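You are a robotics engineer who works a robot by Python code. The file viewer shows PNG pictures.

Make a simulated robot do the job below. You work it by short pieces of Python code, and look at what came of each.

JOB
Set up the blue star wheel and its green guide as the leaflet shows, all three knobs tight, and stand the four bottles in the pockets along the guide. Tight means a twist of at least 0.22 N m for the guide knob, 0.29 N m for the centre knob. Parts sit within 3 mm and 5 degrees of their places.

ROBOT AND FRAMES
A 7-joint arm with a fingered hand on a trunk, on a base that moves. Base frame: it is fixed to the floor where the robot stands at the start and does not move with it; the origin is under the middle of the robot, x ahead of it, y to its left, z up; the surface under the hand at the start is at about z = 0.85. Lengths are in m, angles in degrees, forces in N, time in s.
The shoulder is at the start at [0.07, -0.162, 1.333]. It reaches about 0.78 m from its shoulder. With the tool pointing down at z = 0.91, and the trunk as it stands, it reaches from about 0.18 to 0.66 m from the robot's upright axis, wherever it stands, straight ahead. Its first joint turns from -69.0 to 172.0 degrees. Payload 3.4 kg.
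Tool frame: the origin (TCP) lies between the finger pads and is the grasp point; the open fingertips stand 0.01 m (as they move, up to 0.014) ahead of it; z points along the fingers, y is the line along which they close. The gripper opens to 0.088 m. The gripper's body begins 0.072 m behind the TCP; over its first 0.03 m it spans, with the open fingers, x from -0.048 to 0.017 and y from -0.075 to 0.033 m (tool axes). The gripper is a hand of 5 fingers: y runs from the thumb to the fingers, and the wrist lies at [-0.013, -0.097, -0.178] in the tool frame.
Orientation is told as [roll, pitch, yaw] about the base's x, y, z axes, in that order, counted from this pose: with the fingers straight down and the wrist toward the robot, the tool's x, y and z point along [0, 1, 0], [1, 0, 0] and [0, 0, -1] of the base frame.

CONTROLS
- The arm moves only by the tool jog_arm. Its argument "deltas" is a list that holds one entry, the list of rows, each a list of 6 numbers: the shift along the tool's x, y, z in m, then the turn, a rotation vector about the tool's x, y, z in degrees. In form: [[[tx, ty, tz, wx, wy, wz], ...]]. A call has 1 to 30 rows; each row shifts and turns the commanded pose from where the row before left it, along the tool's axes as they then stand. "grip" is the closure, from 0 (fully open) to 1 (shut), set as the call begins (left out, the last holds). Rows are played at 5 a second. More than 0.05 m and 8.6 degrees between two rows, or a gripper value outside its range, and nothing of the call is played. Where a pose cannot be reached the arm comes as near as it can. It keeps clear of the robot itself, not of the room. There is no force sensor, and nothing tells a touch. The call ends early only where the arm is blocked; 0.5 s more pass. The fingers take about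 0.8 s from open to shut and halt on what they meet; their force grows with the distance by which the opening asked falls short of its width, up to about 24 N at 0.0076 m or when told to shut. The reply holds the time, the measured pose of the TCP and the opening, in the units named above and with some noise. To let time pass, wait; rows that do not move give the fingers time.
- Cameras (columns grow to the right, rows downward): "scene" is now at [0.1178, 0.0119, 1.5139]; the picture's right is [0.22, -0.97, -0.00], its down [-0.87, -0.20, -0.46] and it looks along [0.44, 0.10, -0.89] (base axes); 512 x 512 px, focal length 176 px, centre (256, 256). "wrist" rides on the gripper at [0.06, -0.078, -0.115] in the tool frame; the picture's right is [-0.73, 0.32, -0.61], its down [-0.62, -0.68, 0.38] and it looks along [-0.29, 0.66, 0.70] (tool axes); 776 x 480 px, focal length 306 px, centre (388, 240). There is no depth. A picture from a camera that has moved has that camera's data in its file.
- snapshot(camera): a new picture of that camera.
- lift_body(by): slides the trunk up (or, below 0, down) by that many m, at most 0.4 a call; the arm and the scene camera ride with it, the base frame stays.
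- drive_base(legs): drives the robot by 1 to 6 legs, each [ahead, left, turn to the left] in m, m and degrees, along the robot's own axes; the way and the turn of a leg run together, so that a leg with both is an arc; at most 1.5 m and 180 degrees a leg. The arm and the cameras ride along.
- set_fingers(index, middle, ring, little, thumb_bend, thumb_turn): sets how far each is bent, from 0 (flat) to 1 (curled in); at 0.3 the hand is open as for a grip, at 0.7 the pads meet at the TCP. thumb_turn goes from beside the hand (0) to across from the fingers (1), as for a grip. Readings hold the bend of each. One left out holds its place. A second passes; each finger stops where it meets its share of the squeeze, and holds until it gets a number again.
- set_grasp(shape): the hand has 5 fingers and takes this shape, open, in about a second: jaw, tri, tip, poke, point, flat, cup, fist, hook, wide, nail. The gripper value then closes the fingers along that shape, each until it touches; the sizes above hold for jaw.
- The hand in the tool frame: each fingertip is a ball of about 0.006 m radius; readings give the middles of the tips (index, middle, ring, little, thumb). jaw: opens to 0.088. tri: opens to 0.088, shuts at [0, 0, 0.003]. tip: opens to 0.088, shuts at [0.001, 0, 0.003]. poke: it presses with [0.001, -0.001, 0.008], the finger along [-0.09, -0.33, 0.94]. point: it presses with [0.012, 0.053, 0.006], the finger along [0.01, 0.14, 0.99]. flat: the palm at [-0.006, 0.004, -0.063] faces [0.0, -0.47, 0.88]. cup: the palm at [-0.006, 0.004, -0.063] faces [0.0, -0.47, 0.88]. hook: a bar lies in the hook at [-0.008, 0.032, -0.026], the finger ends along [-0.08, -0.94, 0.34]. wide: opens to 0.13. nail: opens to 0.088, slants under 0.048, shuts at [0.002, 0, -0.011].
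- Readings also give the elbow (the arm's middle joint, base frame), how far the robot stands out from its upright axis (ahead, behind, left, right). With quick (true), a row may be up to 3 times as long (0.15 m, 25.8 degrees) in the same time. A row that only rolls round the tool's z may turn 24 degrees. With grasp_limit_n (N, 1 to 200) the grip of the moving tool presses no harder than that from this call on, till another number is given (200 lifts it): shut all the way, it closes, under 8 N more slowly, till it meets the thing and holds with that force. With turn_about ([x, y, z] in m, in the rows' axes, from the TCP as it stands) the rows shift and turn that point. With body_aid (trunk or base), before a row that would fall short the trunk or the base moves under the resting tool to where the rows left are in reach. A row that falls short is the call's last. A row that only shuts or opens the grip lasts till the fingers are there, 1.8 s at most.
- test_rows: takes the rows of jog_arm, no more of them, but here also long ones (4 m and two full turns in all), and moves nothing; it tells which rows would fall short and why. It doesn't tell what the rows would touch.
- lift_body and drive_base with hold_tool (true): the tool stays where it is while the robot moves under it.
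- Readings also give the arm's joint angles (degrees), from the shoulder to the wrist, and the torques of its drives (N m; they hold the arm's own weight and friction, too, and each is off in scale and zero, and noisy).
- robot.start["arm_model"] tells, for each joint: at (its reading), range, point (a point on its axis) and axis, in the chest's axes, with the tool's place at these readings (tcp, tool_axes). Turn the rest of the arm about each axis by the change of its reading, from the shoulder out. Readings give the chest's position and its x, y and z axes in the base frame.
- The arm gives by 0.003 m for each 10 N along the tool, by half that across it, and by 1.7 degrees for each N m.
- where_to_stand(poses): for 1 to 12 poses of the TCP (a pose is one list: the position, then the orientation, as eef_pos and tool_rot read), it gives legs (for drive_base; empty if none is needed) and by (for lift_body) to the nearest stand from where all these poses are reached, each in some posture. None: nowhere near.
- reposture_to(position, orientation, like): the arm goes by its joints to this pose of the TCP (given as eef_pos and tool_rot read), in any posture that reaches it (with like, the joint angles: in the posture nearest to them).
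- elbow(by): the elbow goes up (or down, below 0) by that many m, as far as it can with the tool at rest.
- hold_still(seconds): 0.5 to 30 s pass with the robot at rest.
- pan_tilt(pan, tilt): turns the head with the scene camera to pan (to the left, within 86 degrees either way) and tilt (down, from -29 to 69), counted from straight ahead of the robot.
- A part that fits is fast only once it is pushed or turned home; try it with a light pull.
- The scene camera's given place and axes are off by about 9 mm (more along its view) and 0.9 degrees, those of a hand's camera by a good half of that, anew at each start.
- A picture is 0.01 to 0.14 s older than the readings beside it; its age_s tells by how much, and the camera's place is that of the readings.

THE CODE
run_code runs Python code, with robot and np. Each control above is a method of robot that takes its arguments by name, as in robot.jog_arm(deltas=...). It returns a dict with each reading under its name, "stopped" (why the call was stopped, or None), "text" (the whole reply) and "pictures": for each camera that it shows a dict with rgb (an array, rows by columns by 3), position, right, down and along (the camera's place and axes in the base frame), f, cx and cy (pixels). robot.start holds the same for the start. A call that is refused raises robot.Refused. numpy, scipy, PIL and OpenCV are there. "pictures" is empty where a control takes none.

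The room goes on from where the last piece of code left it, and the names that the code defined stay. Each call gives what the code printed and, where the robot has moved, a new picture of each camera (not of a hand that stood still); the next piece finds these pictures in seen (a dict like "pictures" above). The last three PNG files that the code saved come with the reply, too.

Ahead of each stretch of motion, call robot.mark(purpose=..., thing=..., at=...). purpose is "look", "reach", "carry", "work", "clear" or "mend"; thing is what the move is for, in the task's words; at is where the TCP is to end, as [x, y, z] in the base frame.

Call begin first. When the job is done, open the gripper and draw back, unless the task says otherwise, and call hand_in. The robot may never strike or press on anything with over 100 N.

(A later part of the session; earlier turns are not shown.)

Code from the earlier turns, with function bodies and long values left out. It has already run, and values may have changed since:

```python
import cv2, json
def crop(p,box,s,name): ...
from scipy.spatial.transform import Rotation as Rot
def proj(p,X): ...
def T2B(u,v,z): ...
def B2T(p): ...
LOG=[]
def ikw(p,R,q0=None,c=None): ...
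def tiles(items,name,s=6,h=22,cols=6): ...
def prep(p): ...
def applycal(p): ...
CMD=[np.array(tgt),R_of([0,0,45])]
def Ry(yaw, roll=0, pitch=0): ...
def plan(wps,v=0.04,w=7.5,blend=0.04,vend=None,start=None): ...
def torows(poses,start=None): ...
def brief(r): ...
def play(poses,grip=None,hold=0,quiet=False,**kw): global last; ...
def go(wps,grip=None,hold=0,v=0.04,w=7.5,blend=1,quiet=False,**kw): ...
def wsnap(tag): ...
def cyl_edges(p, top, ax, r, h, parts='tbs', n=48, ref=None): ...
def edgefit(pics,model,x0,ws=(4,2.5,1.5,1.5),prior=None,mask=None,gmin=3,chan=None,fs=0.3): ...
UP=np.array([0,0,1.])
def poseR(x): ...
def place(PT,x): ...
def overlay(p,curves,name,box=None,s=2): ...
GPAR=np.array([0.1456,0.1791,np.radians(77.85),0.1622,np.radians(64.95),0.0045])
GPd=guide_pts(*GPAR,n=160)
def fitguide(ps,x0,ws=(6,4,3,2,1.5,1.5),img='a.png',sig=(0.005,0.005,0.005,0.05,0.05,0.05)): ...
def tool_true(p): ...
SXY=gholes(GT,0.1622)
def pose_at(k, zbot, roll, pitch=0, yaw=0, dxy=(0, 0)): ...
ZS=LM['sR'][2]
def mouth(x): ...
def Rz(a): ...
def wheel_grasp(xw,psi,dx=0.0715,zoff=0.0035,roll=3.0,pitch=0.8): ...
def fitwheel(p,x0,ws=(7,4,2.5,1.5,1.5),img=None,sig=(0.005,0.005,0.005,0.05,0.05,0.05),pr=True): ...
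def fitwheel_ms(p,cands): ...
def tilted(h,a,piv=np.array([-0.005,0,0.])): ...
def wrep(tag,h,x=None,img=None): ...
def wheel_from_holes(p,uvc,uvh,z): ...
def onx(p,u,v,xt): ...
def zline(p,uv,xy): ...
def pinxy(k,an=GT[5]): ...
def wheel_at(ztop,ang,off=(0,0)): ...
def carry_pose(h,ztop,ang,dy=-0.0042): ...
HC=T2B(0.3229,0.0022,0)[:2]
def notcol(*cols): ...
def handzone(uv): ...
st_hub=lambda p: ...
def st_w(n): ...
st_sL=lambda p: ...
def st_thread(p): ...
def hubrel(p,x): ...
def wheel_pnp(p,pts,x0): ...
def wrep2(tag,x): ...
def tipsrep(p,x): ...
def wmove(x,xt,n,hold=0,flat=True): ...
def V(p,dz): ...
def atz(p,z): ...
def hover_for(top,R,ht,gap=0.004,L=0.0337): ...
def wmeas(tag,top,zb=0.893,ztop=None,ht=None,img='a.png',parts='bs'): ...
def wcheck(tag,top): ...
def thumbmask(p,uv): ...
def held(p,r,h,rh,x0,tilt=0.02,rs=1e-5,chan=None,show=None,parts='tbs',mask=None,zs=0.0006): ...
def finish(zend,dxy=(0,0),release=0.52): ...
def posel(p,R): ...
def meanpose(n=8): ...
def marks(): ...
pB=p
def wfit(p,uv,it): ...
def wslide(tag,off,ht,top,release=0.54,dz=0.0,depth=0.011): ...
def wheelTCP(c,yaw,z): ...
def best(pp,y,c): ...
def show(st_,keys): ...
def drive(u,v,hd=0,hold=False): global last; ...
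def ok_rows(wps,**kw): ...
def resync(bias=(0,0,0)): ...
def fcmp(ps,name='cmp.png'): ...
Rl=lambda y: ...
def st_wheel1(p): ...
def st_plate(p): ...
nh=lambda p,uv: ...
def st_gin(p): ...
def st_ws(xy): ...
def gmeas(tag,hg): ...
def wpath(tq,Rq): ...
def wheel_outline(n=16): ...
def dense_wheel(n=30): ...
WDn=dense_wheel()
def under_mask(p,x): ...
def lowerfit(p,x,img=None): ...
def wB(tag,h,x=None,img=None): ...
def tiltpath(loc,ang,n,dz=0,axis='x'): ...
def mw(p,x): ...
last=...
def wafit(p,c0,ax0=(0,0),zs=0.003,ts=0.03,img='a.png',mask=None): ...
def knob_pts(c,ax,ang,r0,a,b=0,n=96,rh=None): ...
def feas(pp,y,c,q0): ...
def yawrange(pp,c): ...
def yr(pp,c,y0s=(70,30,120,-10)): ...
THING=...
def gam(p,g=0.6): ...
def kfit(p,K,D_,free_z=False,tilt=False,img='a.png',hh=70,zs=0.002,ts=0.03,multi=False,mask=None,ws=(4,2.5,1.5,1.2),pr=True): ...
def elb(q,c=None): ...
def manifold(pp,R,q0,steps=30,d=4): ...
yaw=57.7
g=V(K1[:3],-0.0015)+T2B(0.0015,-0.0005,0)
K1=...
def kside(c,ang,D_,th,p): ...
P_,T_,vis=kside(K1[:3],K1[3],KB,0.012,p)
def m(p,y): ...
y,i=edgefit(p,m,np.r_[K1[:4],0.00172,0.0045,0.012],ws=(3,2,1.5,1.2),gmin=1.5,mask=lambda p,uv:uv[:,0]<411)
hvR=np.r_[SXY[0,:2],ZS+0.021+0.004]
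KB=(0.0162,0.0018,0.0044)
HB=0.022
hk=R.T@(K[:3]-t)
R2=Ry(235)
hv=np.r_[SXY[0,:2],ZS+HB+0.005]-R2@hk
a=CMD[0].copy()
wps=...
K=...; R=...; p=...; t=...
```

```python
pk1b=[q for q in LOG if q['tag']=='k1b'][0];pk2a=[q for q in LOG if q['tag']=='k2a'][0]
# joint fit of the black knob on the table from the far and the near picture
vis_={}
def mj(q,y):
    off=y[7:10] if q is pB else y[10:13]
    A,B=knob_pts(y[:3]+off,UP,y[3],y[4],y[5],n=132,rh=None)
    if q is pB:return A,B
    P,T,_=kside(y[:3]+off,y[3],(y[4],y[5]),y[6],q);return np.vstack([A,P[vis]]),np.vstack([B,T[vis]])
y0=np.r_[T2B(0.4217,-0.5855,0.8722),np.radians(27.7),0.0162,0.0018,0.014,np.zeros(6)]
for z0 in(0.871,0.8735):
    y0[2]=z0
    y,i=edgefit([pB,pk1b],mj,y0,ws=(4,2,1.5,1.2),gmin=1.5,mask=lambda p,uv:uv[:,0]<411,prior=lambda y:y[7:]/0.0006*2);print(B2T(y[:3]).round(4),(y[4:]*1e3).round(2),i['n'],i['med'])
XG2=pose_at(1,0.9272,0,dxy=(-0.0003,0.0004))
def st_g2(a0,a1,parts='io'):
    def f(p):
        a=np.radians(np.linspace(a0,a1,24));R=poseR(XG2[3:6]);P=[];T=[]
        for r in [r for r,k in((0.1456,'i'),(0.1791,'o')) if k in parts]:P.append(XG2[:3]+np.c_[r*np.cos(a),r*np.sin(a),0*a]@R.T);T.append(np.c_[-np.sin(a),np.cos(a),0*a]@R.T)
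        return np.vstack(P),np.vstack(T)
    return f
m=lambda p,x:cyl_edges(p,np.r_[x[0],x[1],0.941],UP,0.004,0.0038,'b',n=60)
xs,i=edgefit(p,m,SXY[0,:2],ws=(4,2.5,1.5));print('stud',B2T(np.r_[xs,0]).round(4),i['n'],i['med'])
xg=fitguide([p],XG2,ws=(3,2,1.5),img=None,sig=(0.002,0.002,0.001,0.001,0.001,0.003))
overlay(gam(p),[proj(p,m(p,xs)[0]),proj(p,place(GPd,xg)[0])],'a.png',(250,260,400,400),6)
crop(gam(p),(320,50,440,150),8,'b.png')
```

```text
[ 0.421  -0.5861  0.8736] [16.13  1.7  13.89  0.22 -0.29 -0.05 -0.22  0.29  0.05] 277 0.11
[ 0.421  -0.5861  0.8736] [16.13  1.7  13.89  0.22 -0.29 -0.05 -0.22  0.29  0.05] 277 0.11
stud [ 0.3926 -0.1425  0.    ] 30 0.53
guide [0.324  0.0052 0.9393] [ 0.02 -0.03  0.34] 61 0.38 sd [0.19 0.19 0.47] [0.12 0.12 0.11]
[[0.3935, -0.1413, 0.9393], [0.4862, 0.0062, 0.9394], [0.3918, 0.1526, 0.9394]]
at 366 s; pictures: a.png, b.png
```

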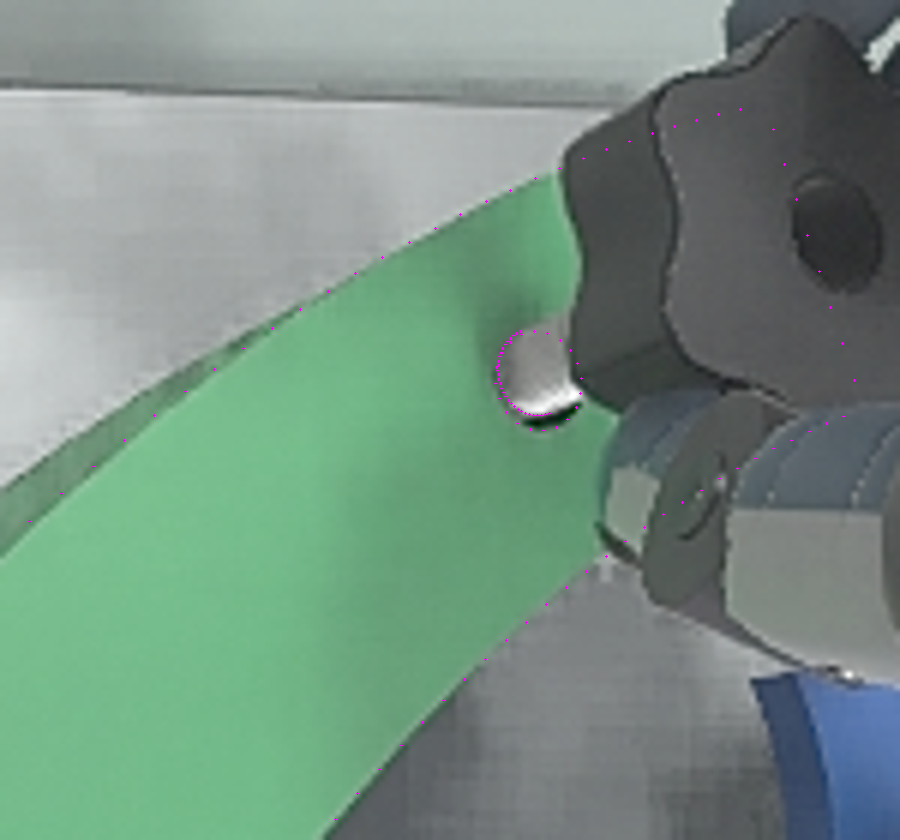

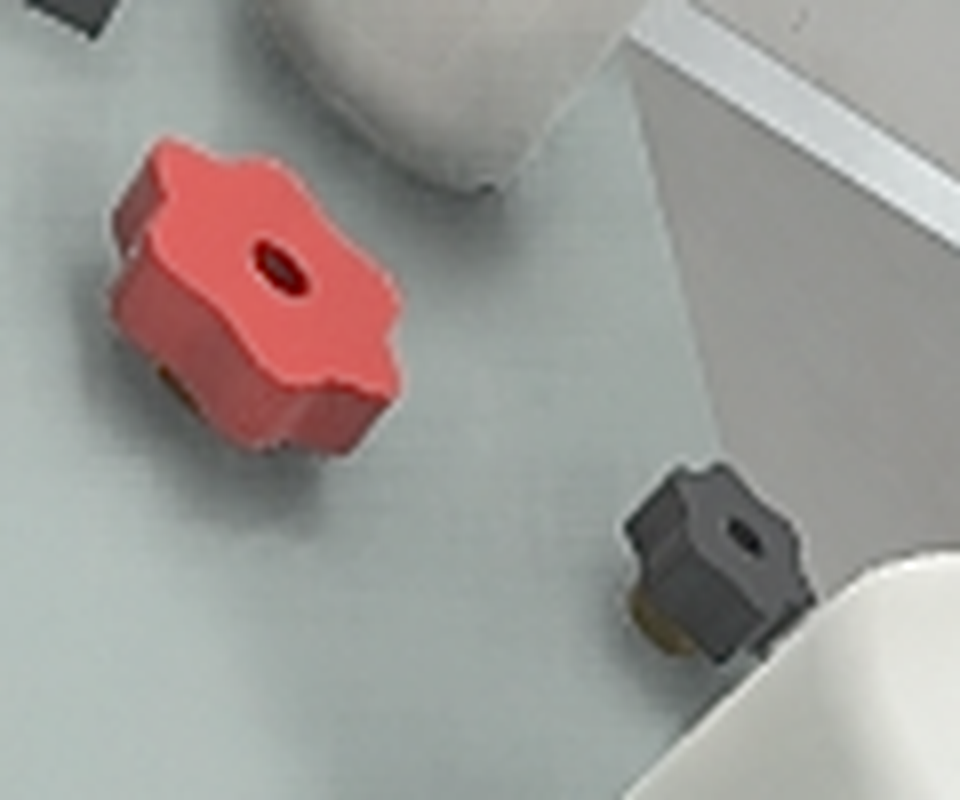

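```python
KB=(0.01613,0.0017,0.0044,0.0139,0.024)
def kmodel(p,y,D_,visx):
    ax=np.r_[y[4:6],1];ax/=np.linalg.norm(ax)
    A,B=knob_pts(y[:3],ax,y[3],*D_[:2],n=132,rh=D_[2]);P,T=knob_pts(y[:3]-ax*D_[3],ax,y[3],*D_[:2],n=132)
    return np.vstack([A,P[visx]]),np.vstack([B,T[visx]])
def kvis(p,y,D_):
    ax=np.r_[y[4:6],1];ax/=np.linalg.norm(ax)
    P,T=knob_pts(y[:3]-ax*D_[3],ax,y[3],*D_[:2],n=132);Nn=np.cross(T,ax);v=p['position']-P;v/=np.linalg.norm(v,axis=1)[:,None]
    return (Nn*v).sum(1)>0.15
def fingermask(p):
    # project rough capsules of the thumb, which lies between camera and knob
    t,R=tool_true(p);f=np.array(p['fingertips'][4]);M=np.zeros((480,776),np.uint8)
    a=f+[0,0,0.002];b=np.array([0.001,f[1]*0.8-0.008,-0.02]);c=np.array([0.002,f[1]*0.45-0.022,-0.045])
    for s_ in np.linspace(0,1,8):
        for X,r in((a+(b-a)*s_,0.0075+0.002*s_),(b+(c-b)*s_,0.0095+0.003*s_)):
            W=t+R@X;uv=proj(p,W);cv2.circle(M,(int(uv[0]),int(uv[1])),int(r*p['f']/((W-p['position'])@p['along']))+2,1,-1)
    return lambda p,uv:(M[np.clip(uv[:,1].astype(int),0,479),np.clip(uv[:,0].astype(int),0,775)]==0)&(uv[:,0]<409+np.clip(312-uv[:,1],0,80)*0.55)
def kfit(p,K,D_,free_z=True,tilt=False,img='a.png',hh=70,zs=0.002,ts=0.03,multi=False,mask='f',ws=(4,2.5,1.5,1.2),pr=True,dzs=(0,)):
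    t,R=tool_true(p);K=np.array(K,float);K=np.r_[K,0,0] if len(K)==4 else K
    fr=np.array([1,1,free_z,1,tilt,tilt],bool);sg=np.array([0.01,0.01,zs,1,ts,ts])[fr];bst=None
    if isinstance(mask,str):mask=fingermask(p)
    def full(y,x0): z=x0.copy();z[fr]=y;return z
    for da in(np.radians([0,10,20,30,40,50]) if multi else [0]):
      for dz in dzs:
        x0=K+[0,0,dz,da,0,0];vx=kvis(p,x0,D_)
        y,i=edgefit(p,lambda p,y:kmodel(p,full(y,x0),D_,vx),x0[fr],ws=ws,gmin=1.2,mask=mask,prior=lambda y:(y-x0[fr])/sg);y=full(y,x0)
        E,N,ok=i['dat'][0];e=np.abs(((proj(p,kmodel(p,y,D_,vx)[0])-E)*N).sum(1))[ok];sc_=(e<0.35).sum()
        if bst is None or sc_>bst[0]:bst=(sc_,y,i,vx)
    sc_,y,i,vx=bst;kfit.sc=sc_
    if pr:print(p['tag'],'knob',B2T(y[:3]).round(4),'lobe',round(np.degrees(y[3])%60,1),'tilt',np.degrees(B2T(np.r_[y[4:6],1])[:2]).round(1),'in tool',(R.T@(y[:3]-t)*1e3).round(1),sc_,i['n'],i['med'],(i['sd'][:3]*1e3).round(2))
    if img: tiles([(gam(p),proj(p,y[:3]),[proj(p,kmodel(p,y,D_,vx)[0])[i['dat'][0][2]]],p['tag'])],img,h=hh,s=int(420/hh))
    return y
K=kfit(p,K,KB,tilt=True);ax=np.r_[K[4:6],1];print('bottom',B2T(K[:3]-ax*0.024).round(4))
K_=kfit([q for q in LOG if q['tag']=='k1c'][0],K1,KB,tilt=True,img='b.png')
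```

```text
k1d knob [ 0.3925 -0.1439  0.9838] lobe 25.2 tilt [-0.3 -1.9] in tool [ 0.5  0.3 -4.5] 103 130 0.15 [0.13 0.11 0.21]
bottom [ 0.3926 -0.1431  0.9598]
k1c knob [ 0.4225 -0.5836  0.873 ] lobe 27.0 tilt [-0.3  1.2] in tool [ 0.5  0.8 -3.8] 110 135 0.18 [0.12 0.12 0.22]
at 366 s; pictures: a.png, b.png
```

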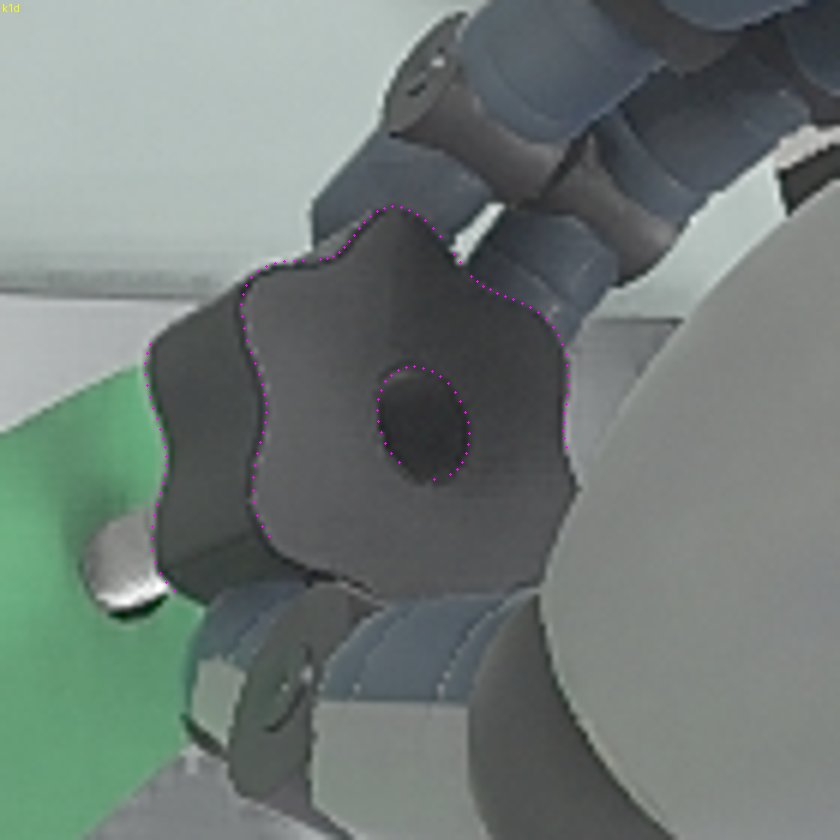

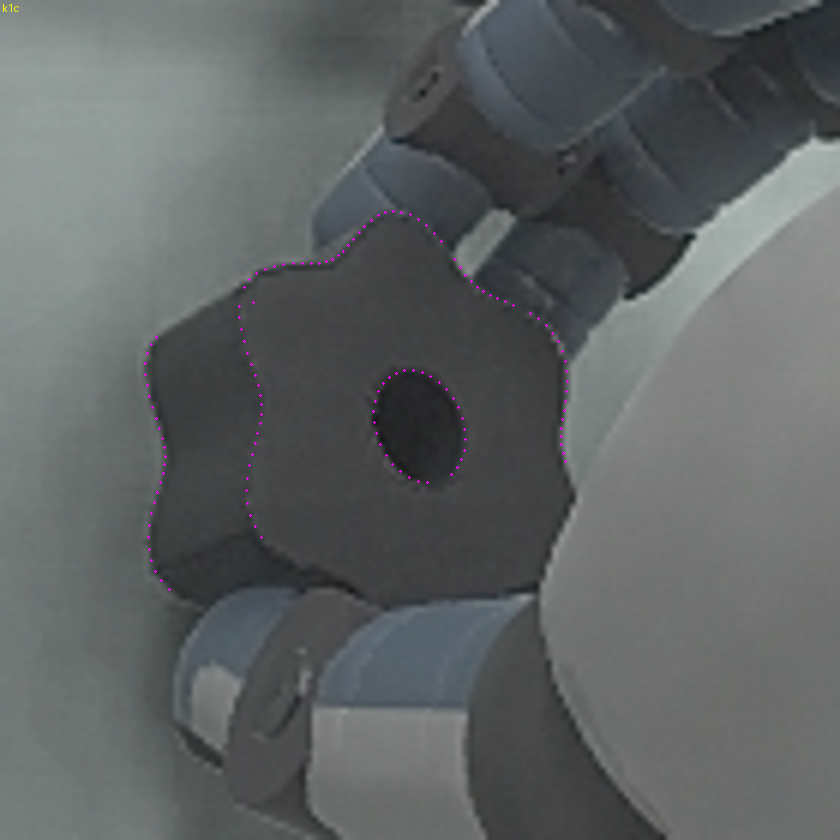

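```python
robot.mark(purpose='work',thing=THING,at=list(V(CMD[0],-0.007)))
a=CMD[0]+T2B(0.0005,0.0007,0)
go([(V(a,-0.002),None,0.002),(V(a,-0.007),None)],v=0.0025)
p=wsnap('k1e');t,R=tool_true(p);K=kfit(p,np.r_[t+R@[0.0005,0.0003,-0.0045],K[3:]],KB,tilt=True);ax=np.r_[K[4:6],1];print('bottom',B2T(K[:3]-ax*0.024).round(4))
def turnrows(ang,step=12,dz=0,piv=None,start=None):
    p0,R0=start or CMD;n=int(np.ceil(abs(ang)/step))+1;piv=p0 if piv is None else piv
    w=np.r_[0.5,np.ones(n-2),0.5] if n>2 else np.ones(n);f=np.cumsum(w)/w.sum()
    return [(piv+Rz(ang*k)@(p0-piv)+[0,0,dz*k],Rz(ang*k)@R0) for k in f]
for an in(-120,-180,-240):
    print(an,robot.test_rows(deltas=[torows(turnrows(an))])['text'].split('\n')[0])
```

```text
t 367.7 stop None T [ 0.3917 -0.1431  0.973 ] err mm [-2.7 -1.1  1.6] rot [-0.4, 0.0, -110.1] w 0.0251 q [90.8, 18.1, -133.6, 101.3, 110.1, -74.5, -143.0] tq [10.74, 0.3, 3.41, 0.83, 0.25, -0.35, 0.03]
k1e knob [ 0.3936 -0.1432  0.9771] lobe 22.4 tilt [ 0.  -1.8] in tool [ 1.3  0.2 -4.3] 102 130 0.19 [0.15 0.13 0.24]
bottom [ 0.3936 -0.1425  0.9531]
-120 every row is in reach
-180 every row is in reach
-240 would fall short: row 19, 20, 21 (row 19: joint 3, 6 at its end (1 is at the shoulder); short by 0.001 m and 6.0 degrees; the last pose is in reach with the trunk moved by 0.1 m; with body_aid the robot looks for a place from which the rows are in reach)
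at 368 s; pictures: scene, wrist, a.png
```

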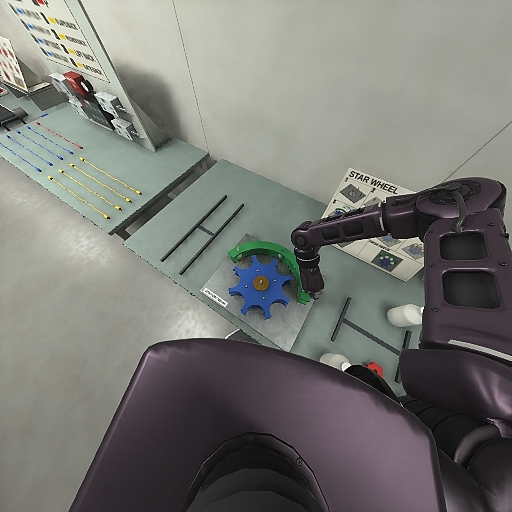

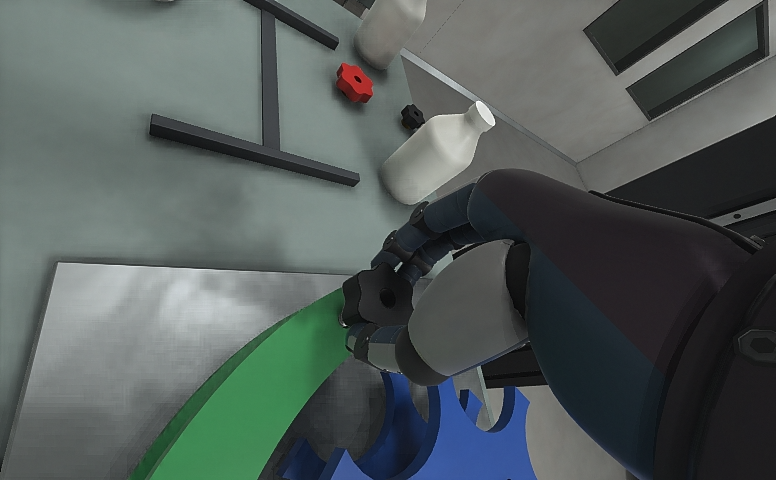

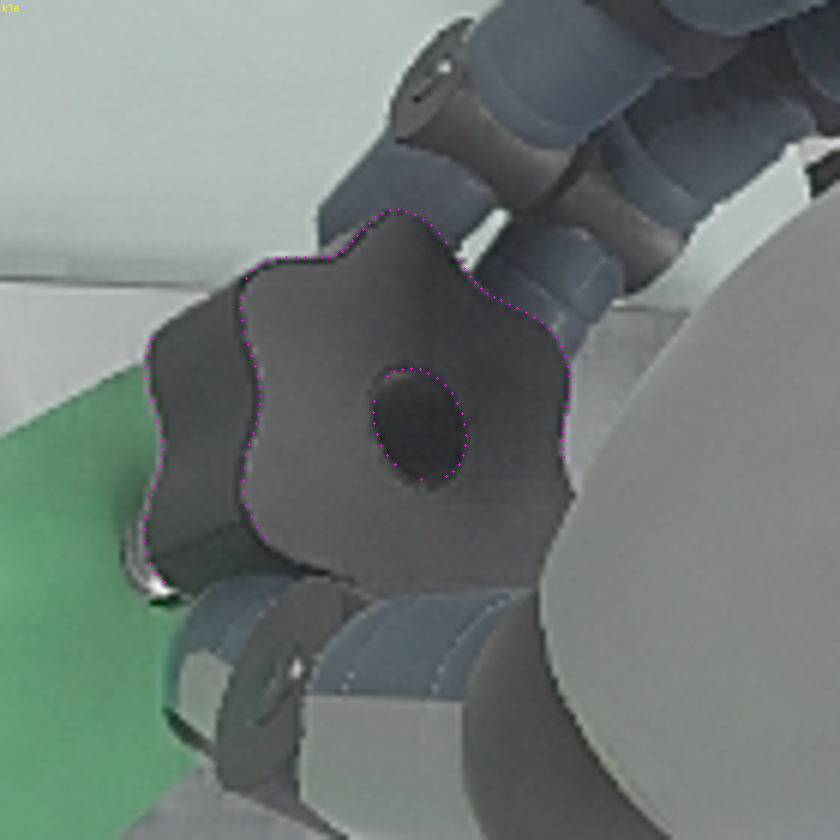

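```python
def kmeas(tag,hk,D_,K=None,**kw):
    p=wsnap(tag);t,R=tool_true(p);a_=B2T(R[:,1]);ang=np.arctan2(a_[1],a_[0])+np.radians(30)
    K=kfit(p,np.r_[t+R@hk,ang],D_,**{**dict(tilt=True,multi=True),**kw});ax=np.r_[K[4:6],1];print('   bottom',B2T(K[:3]-ax*D_[4]).round(4),'lobe vs hand',round((np.degrees(K[3]-ang)+30)%60-30,1))
    return p,K,R.T@(K[:3]-t)
go([(V(CMD[0],-0.004),None)],v=0.002)
p,K,hk=kmeas('k1f',np.array([0.001,0.0002,-0.0045]),KB)
```

```text
t 369.0 stop None T [ 0.3925 -0.1426  0.969 ] err mm [-1.9 -0.6  1.6] rot [-0.4, 0.0, -110.1] w 0.0248 q [90.1, 17.9, -133.7, 100.6, 109.8, -74.4, -143.3] tq [10.41, -0.2, 3.5, 0.69, 0.18, -0.29, 0.06]
k1f knob [ 0.3919 -0.1429  0.9731] lobe 24.6 tilt [-0.7 -1.8] in tool [-0.   0.6 -4.1] 104 132 0.19 [0.15 0.13 0.24]
   bottom [ 0.3922 -0.1422  0.9491] lobe vs hand -0.3
at 369 s; pictures: scene, wrist, a.png
```

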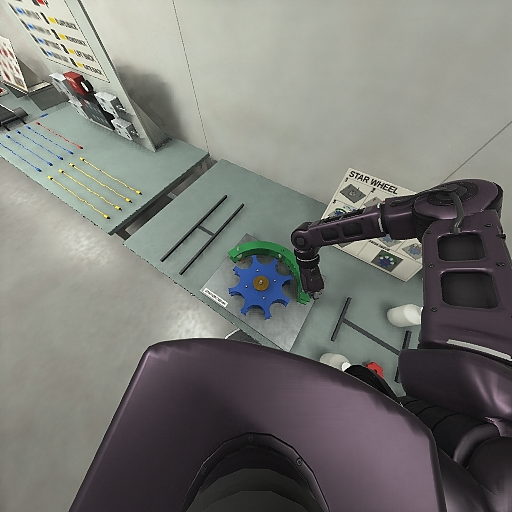

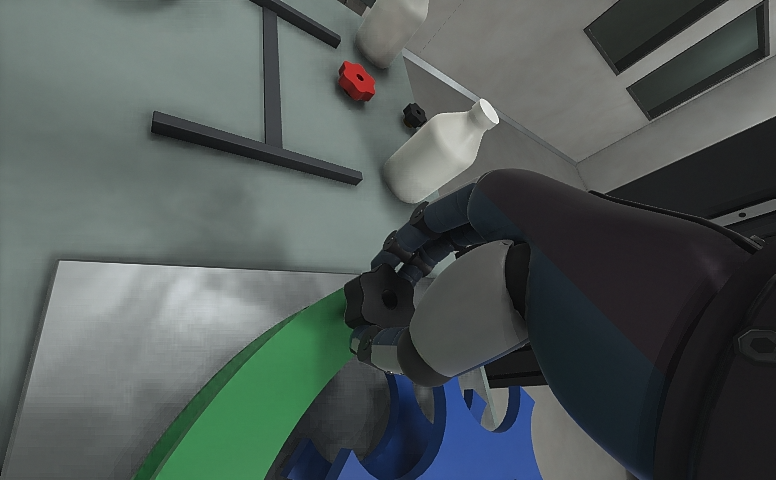

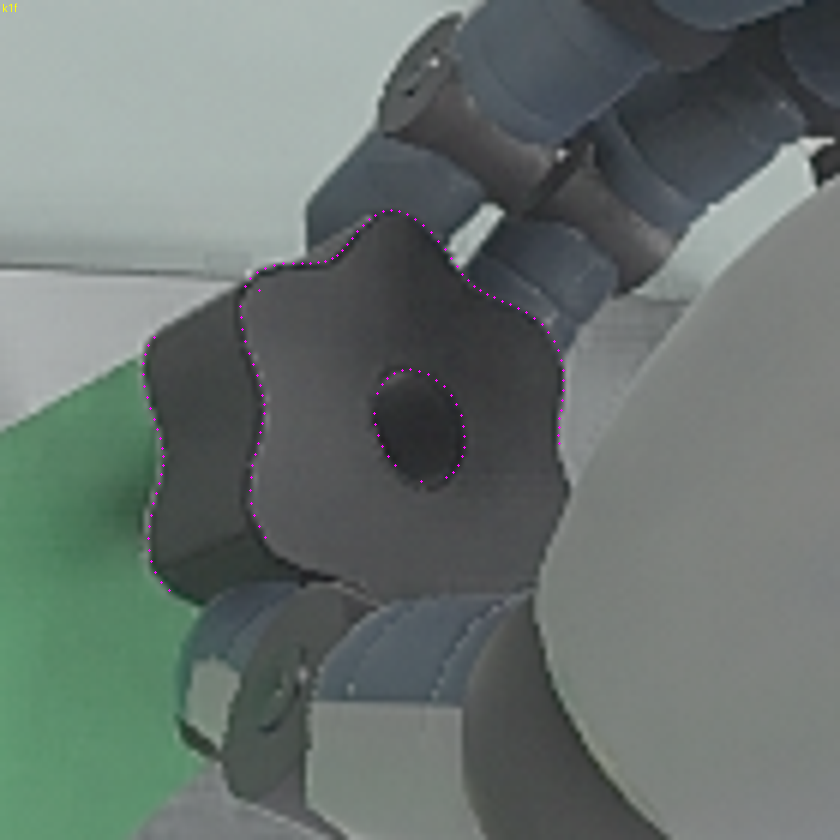

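```python
go([(V(CMD[0],-0.006),None)],v=0.0025)
p,K,hk=kmeas('k1g',hk,KB)
```

```text
t 370.2 stop None T [ 0.3921 -0.1425  0.9614] err mm [-2.3 -0.5 -0. ] rot [-0.4, -0.1, -110.1] w 0.0245 q [89.1, 17.6, -133.8, 99.6, 109.4, -74.2, -143.6] tq [11.17, 0.34, 3.13, 1.06, 0.14, -0.47, 0.07]
k1g knob [ 0.3928 -0.1428  0.9658] lobe 24.6 tilt [-0.5 -0.9] in tool [-0.2  0.4 -3.9] 93 130 0.2 [0.15 0.13 0.25]
   bottom [ 0.393  -0.1425  0.9418] lobe vs hand -0.2
at 370 s; pictures: scene, wrist, a.png
```

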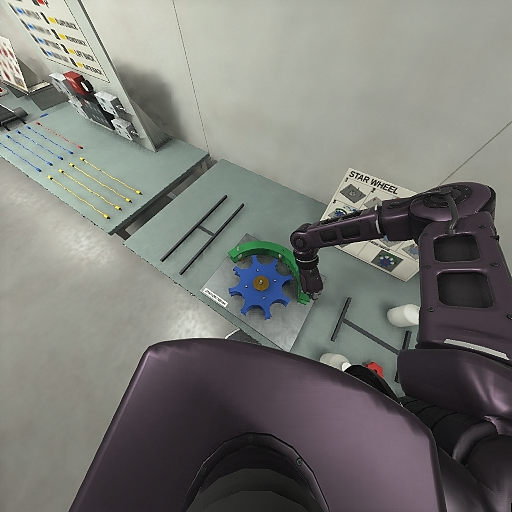

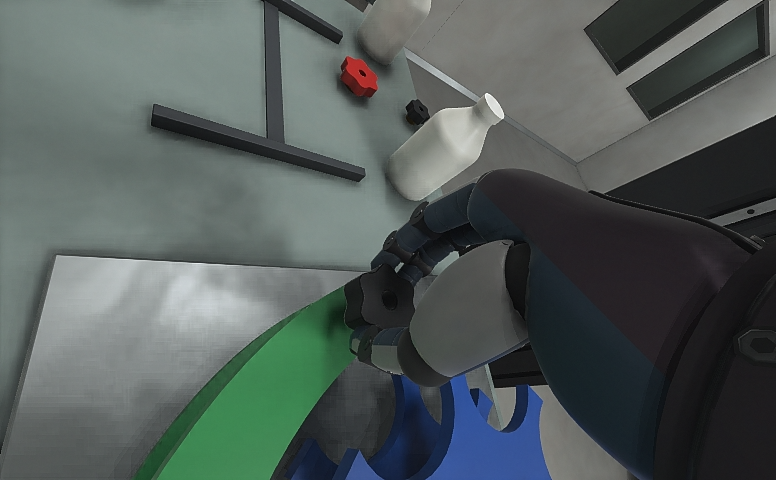

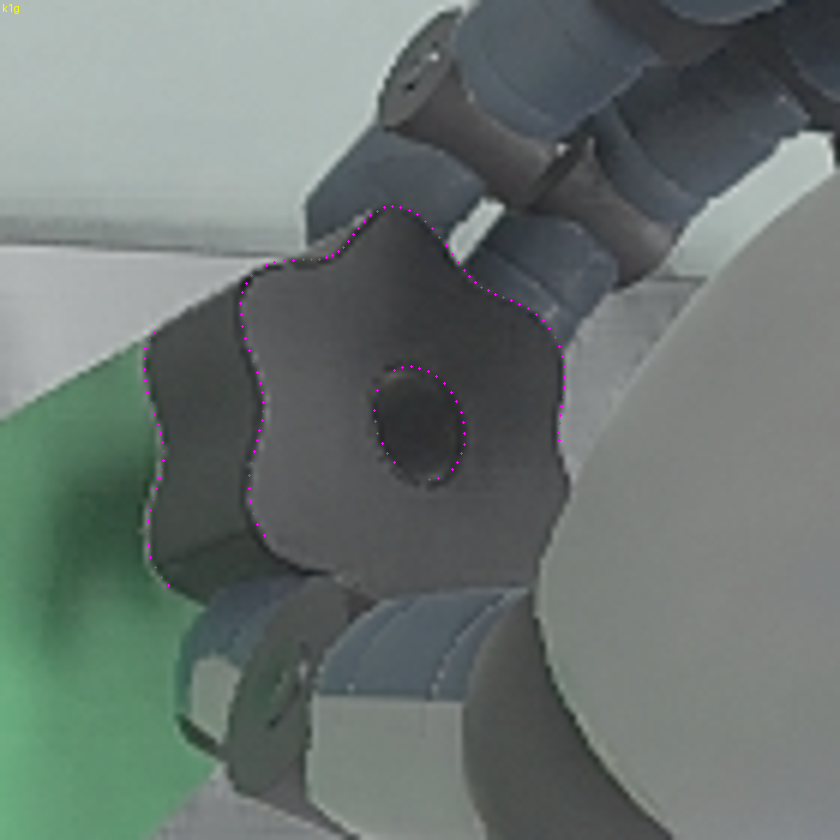

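```python
go([(V(CMD[0],-0.004),None)],v=0.002)
p,K,hk=kmeas('k1h',hk,KB)
xg=fitguide([p],XG2,ws=(3,2,1.5),img=None,sig=(0.002,0.002,0.001,0.001,0.001,0.003))
```

```text
t 371.1 stop None T [ 0.3926 -0.143   0.9612] err mm [-1.8 -1.   3.8] rot [-0.3, 0.0, -110.1] w 0.0245 q [89.0, 17.6, -133.8, 99.5, 109.2, -74.2, -143.5] tq [9.12, 0.37, 2.37, 0.85, 0.08, 0.02, -0.03]
k1h knob [ 0.3927 -0.142   0.9655] lobe 24.5 tilt [-0.3 -0.9] in tool [-0.2  0.4 -4.5] 95 131 0.2 [0.15 0.12 0.23]
   bottom [ 0.3928 -0.1416  0.9415] lobe vs hand -0.4
guide [0.3229 0.0052 0.9328] [0.01 0.01 0.53] 26 0.23 sd [0.23 0.25 1.05] [0.12 0.12 0.2 ]
[[0.3929, -0.1411, 0.9327], [0.4851, 0.0067, 0.9327], [0.3902, 0.1528, 0.9328]]
at 371 s; pictures: scene, wrist, a.png
```

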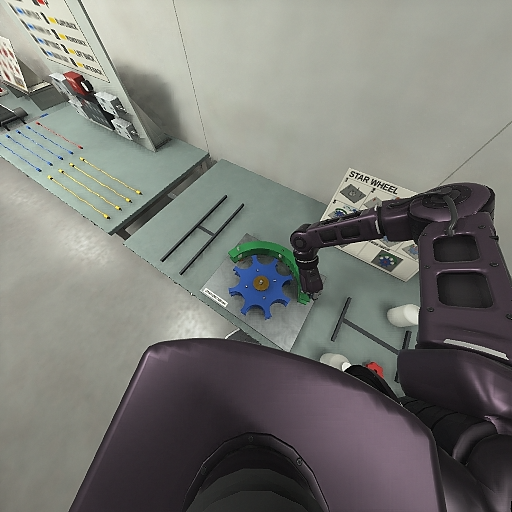

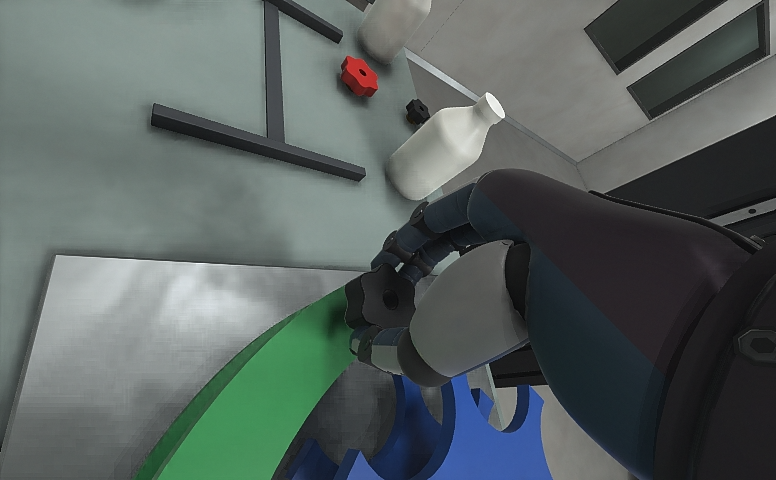

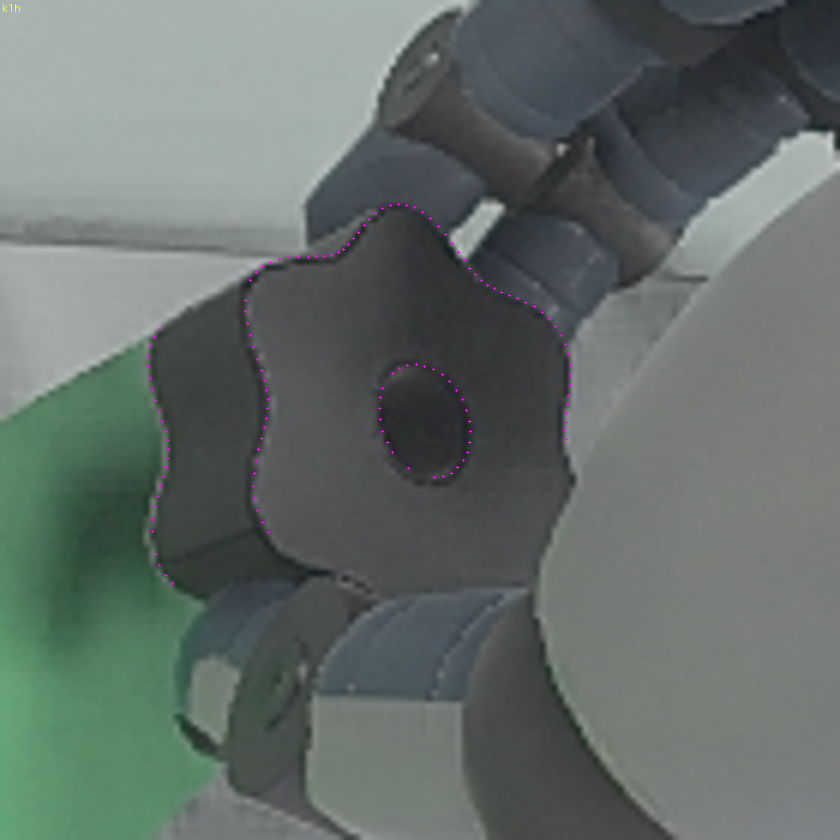

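```python
def roll(ang,step=16,grip=None,pre=0,post=0,**kw):
    # ang > 0: clockwise seen from above
    n=int(np.ceil(abs(ang)/step))+1;w=np.r_[0.5,np.ones(n-2),0.5] if n>2 else np.ones(n);w=w/w.sum()*ang
    rows=[[0.0]*6]*pre+[[0,0,0,0,0,float(a)] for a in w]+[[0.0]*6]*post
    t_=robot.test_rows(deltas=[rows])['text']
    if not t_.startswith('every'): print(t_);return False
    a=dict(deltas=[rows],**kw)
    if grip is not None:a['grip']=float(grip)
    global last
    last=robot.jog_arm(**a);CMD[1]=CMD[1]@Rot.from_euler('z',ang,degrees=True).as_matrix();brief(last)
    if last['stopped'] or 'out of reach' in last['text']:print(last['text']);return False
    return True
roll(180)
p,K,hk=kmeas('k1i',hk,KB);print(last['elbow'],last['fingertips'])
```

```text
t 374.1 stop None T [ 0.3927 -0.1432  0.9611] err mm [-1.7 -1.2  3.7] rot [0.0, -0.2, 70.1] w 0.0247 q [40.8, 61.2, -87.2, 132.3, 14.2, -51.6, 54.6] tq [3.02, 3.62, 1.92, 3.24, 0.17, 0.15, 0.07]
k1i knob [ 0.3938 -0.1429  0.9657] lobe 27.1 tilt [-0.   0.3] in tool [-0.2  0.8 -4.5] 93 140 0.2 [0.15 0.13 0.24]
   bottom [ 0.3938 -0.1431  0.9417] lobe vs hand 2.0
[0.4632, -0.3709, 1.2185] [[0.0065, 0.0188, 0.0033], [-0.008, 0.019, 0.0031], [-0.0213, -0.0034, -0.0544], [-0.0305, -0.0052, -0.059], [-0.0007, -0.0195, 0.0023]]
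at 374 s; pictures: scene, wrist, a.png
```

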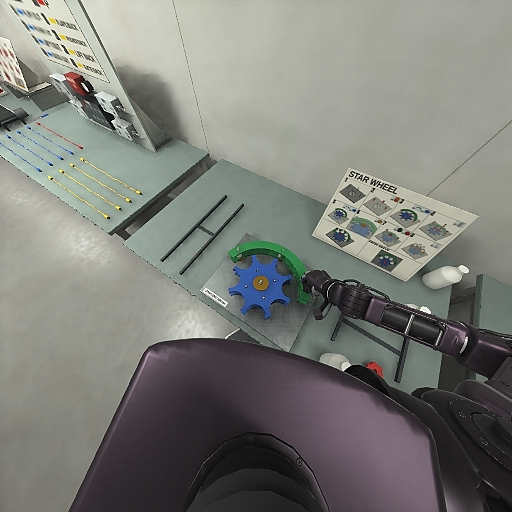

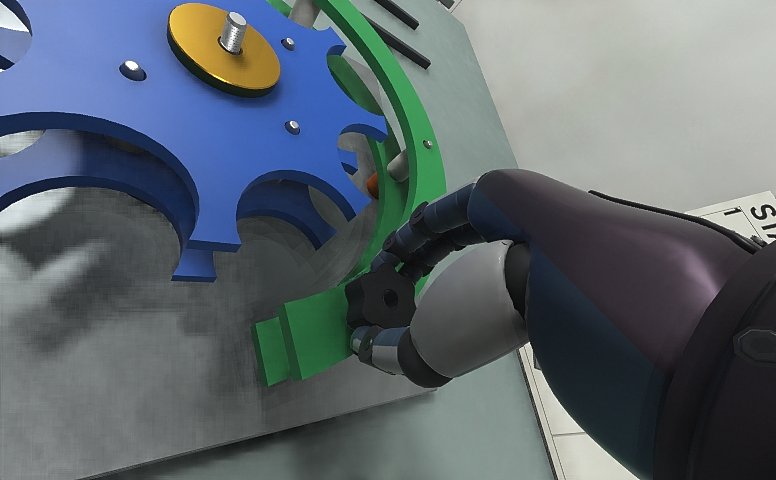

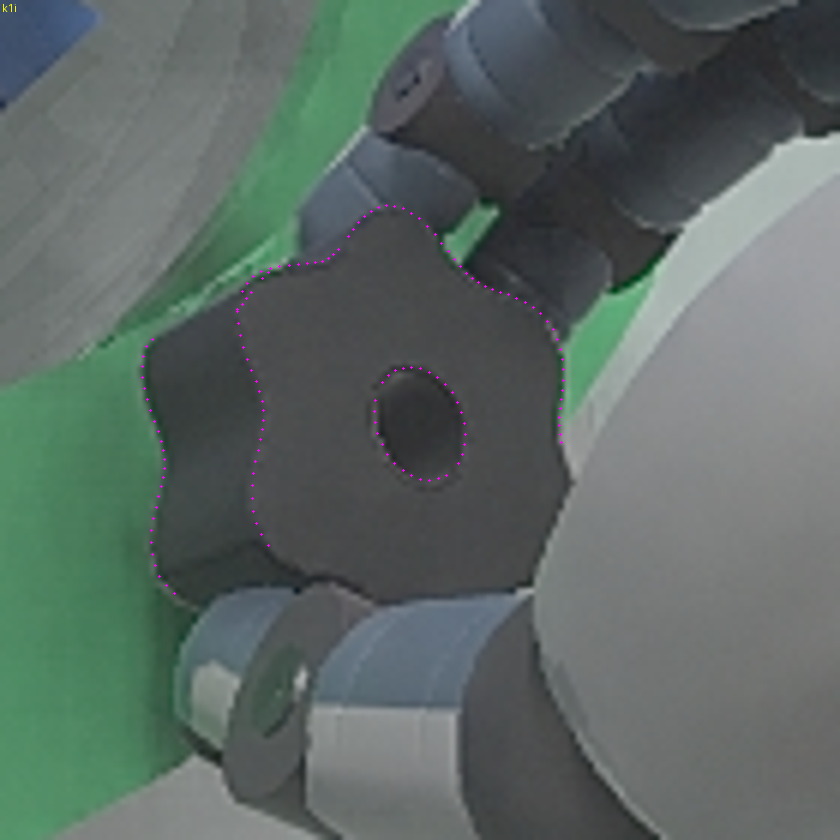

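```python
XW2=np.r_[HC+T2B(-0.0002,0.0003,0)[:2],0.9372,0,0,np.radians(1.45)]
def st_w2(p): return place(WDn,XW2)
def st_wash(p): return cyl_edges(p,np.r_[HC,0.9445],UP,0.028,0.00665,'f',n=60)
def st_gend(sg):
    def f(p):
        a=sg*GPAR[2];R=poseR(XG2[3:6]);r=np.linspace(0.149,0.176,10);d=np.array([np.cos(a),np.sin(a),0])
        return XG2[:3]+(r[:,None]*d)@R.T,np.tile(R@d,(10,1))
    return f
def reg2(p,statics,mask=None,img=None,rot=True):
    # the camera's small pose error: full shift, rotation held near the reading
    prep(p);p['d']=np.zeros(6);applycal(p);piv=np.array(p['eef_pos'])
    P=np.vstack([s(p)[0] for s in statics]);T=np.vstack([s(p)[1] for s in statics])
    def m(p_,d):
        d=np.r_[d,0,0,0][:6];Rd=Rot.from_rotvec(d[3:]).as_matrix();return (P-d[:3]-piv)@Rd+piv,T@Rd
    d,i=edgefit(p,m,np.zeros(3),ws=(3,2,1.5),mask=mask)
    if rot: d,i=edgefit(p,m,np.r_[d,0,0,0],ws=(1.5,1.2),mask=mask,prior=lambda d:d[3:]/np.radians(0.15)*2)
    p['d']=np.r_[d,0,0,0][:6];applycal(p);print('   reg',(B2T(p['d'][:3])*1e3).round(2),np.degrees(B2T(p['d'][3:])).round(2),i['n'],i['med'])
    if img: overlay(gam(p),[i['dat'][0][0][i['dat'][0][2]]],img,s=1.5)
def knobzone(uv): return (np.hypot(uv[:,0]-383,uv[:,1]-305)<62)|(np.hypot(uv[:,0]-400,uv[:,1]-250)<45)
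nk=lambda p,uv:~handzone(uv)&~knobzone(uv)
def kheight(p,K,D_,axis_xy,statics,img=None):
    reg2(p,statics,mask=nk,img=img);vx=kvis(p,K,D_)
    y=kfit(p,K+np.r_[p['d'][:3],0,0,0],D_,tilt=False,img=None,pr=False)
    y2,i=edgefit(p,lambda p,u:kmodel(p,np.r_[axis_xy[:2],u[0],u[1],0,0],D_,vx),np.r_[y[2],y[3]],ws=(2.5,1.5,1.2),gmin=1.2,mask=fingermask(p))
    print('   knob free',B2T(y[:3]).round(4),'on axis z',round(y2[0],4),i['med'],'lobe',round(np.degrees(y2[1])%60,1));return y,y2
RS=[st_w2,st_g2(-76,30),st_gend(-1)]
K[4:]=0;y,y2=kheight(p,K,KB,T2B(0.3934,-0.1432,0),RS,img='a.png')
```

```text
reg [ 0.09  0.31 -1.06] [-0.02 -0.16  0.6 ] 194 0.11
   knob free [ 0.3939 -0.1426  0.9646] on axis z 0.9654 0.31 lobe 28.2
at 374 s; pictures: a.png
```

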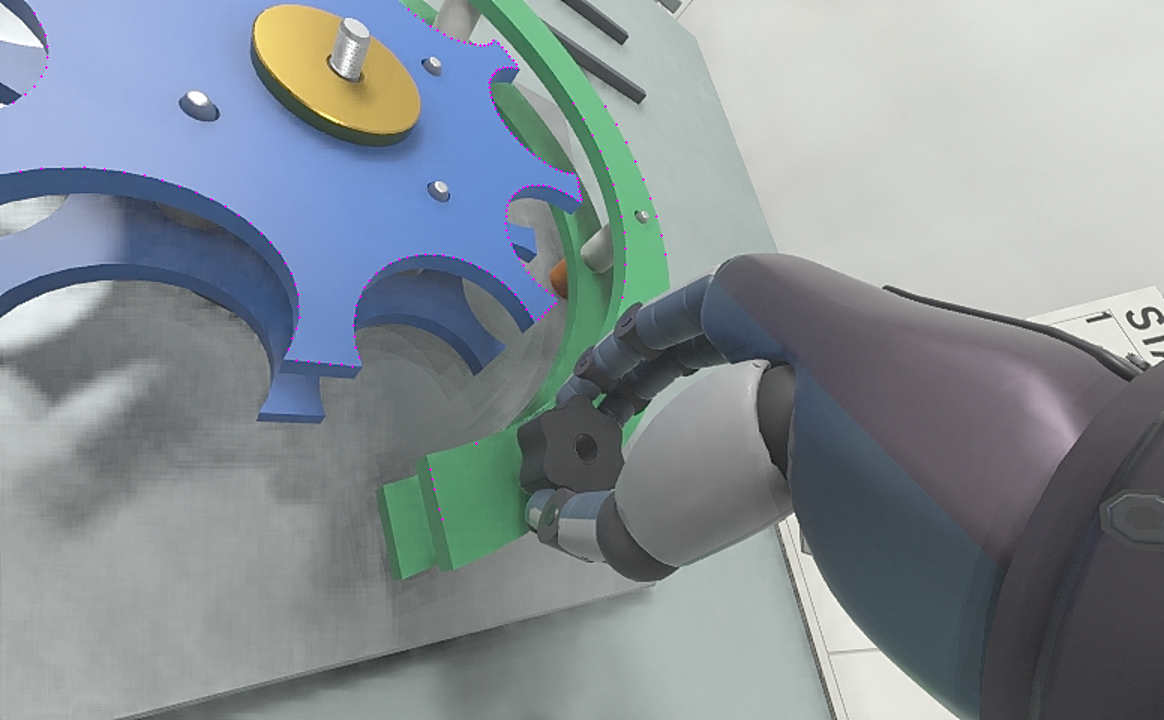

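```python
def rollrows(ang,step):
    n=int(np.ceil(abs(ang)/step))+1;w=np.r_[0.5,np.ones(n-2),0.5] if n>2 else np.ones(n);w=w/w.sum()*ang
    return [[0,0,0,0,0,float(a)] for a in w]
def rows_do(rows,grip=None,test=True,**kw):
    global last
    rows=[[float(a) for a in r] for r in rows]
    if test:
        t_=robot.test_rows(deltas=[rows])['text']
        if not t_.startswith('every'): print(t_);return False
    a=dict(deltas=[rows],**kw)
    if grip is not None:a['grip']=float(grip)
    last=robot.jog_arm(**a)
    for r in rows: CMD[0]=CMD[0]+CMD[1]@np.array(r[:3]);CMD[1]=CMD[1]@Rot.from_rotvec(r[3:],degrees=True).as_matrix()
    brief(last)
    if last['stopped'] or 'out of reach' in last['text']:print(last['text']);return False
    return True
Z6=[0.0]*6
def back(ang,up=0.0025,op=0.46): return rows_do([[0,0,-up,0,0,0],Z6]+rollrows(-ang,22),grip=op)
def fwd(ang,push=0.0018,cl=0.78,step=18,**kw): return rows_do([Z6,Z6,[0,0,push,0,0,0]]+rollrows(ang,step),grip=cl,**kw)
if back(240):
    print(last['elbow']);p,K,hk=kmeas('k1j',np.array([0,0,-0.0045]),KB)
```

```text
t 377.4 stop None T [ 0.393  -0.1432  0.9616] err mm [-1.4 -1.2  1.7] rot [-0.2, 0.2, -49.7] w 0.0474 q [92.3, 6.3, -142.8, 115.9, 78.3, -77.6, -162.7] tq [9.84, -0.01, 2.82, 0.81, 0.16, -0.45, 0.03]
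[0.4879, -0.0622, 1.338]
k1j knob [ 0.3935 -0.1435  0.9655] lobe 26.5 tilt [ 0.5 -1.1] in tool [ 0.2  1.  -4.2] 97 149 0.24 [0.05 0.2  0.26]
   bottom [ 0.3933 -0.143   0.9415] lobe vs hand 1.3
at 377 s; pictures: scene, wrist, a.png
```

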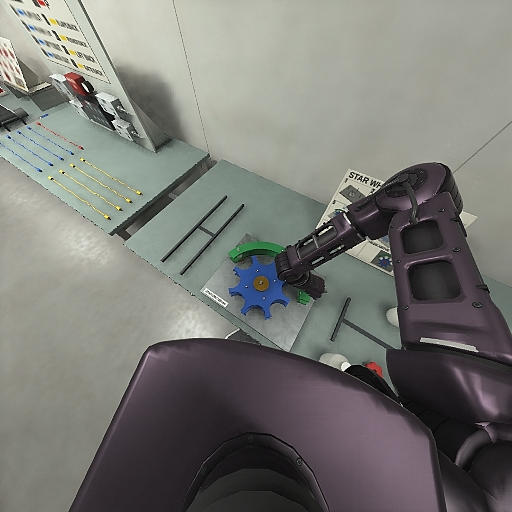

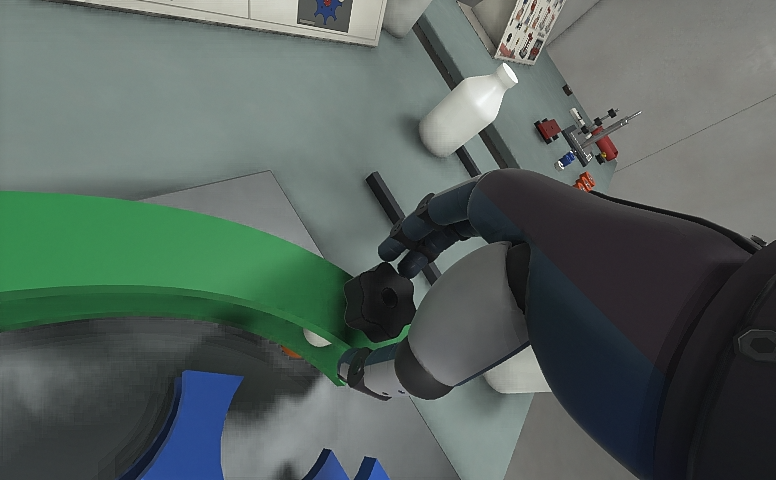

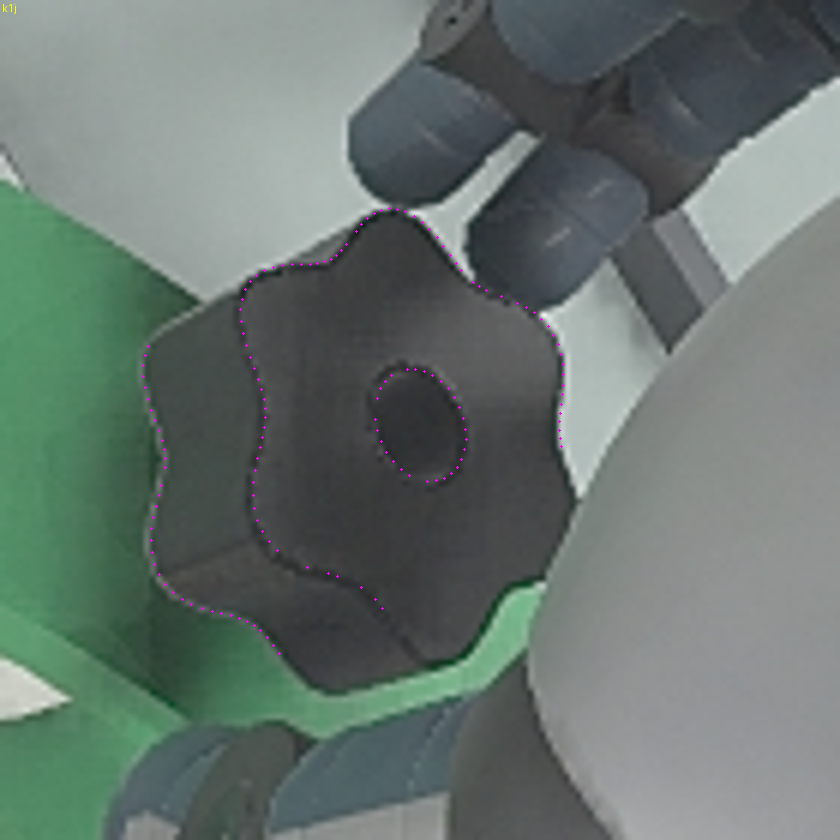

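```python
AXR=T2B(0.3934,-0.1432,0)
if fwd(240):
    p,K,hk=kmeas('k1k',hk,KB);K[4:]=0;y,y2=kheight(p,K,KB,AXR,RS);print(last['elbow'],last['fingertips'])
```

```text
t 382.0 stop None T [ 0.3928 -0.1421  0.9609] err mm [-1.6 -0.1  2.8] rot [0.1, 0.0, 70.1] w 0.0239 q [38.9, 60.9, -85.1, 131.8, 14.9, -51.8, 53.3] tq [3.48, 4.17, 2.48, 3.25, 0.19, 0.15, 0.04]
k1k knob [ 0.3935 -0.1422  0.9644] lobe 28.1 tilt [-0.4  0.7] in tool [-0.1  0.5 -3.9] 99 135 0.22 [0.13 0.11 0.22]
   bottom [ 0.3937 -0.1425  0.9404] lobe vs hand 3.1
   reg [ 0.44 -0.41 -0.78] [ 0.01 -0.14  0.45] 193 0.13
   knob free [ 0.3939 -0.1427  0.9636] on axis z 0.9645 0.3 lobe 29.4
[0.4631, -0.3713, 1.2154] [[0.0078, 0.0179, 0.0029], [-0.0084, 0.0192, 0.0027], [-0.0217, -0.004, -0.0549], [-0.0305, -0.0056, -0.06], [-0.0004, -0.0205, 0.0021]]
at 382 s; pictures: scene, wrist, a.png
```

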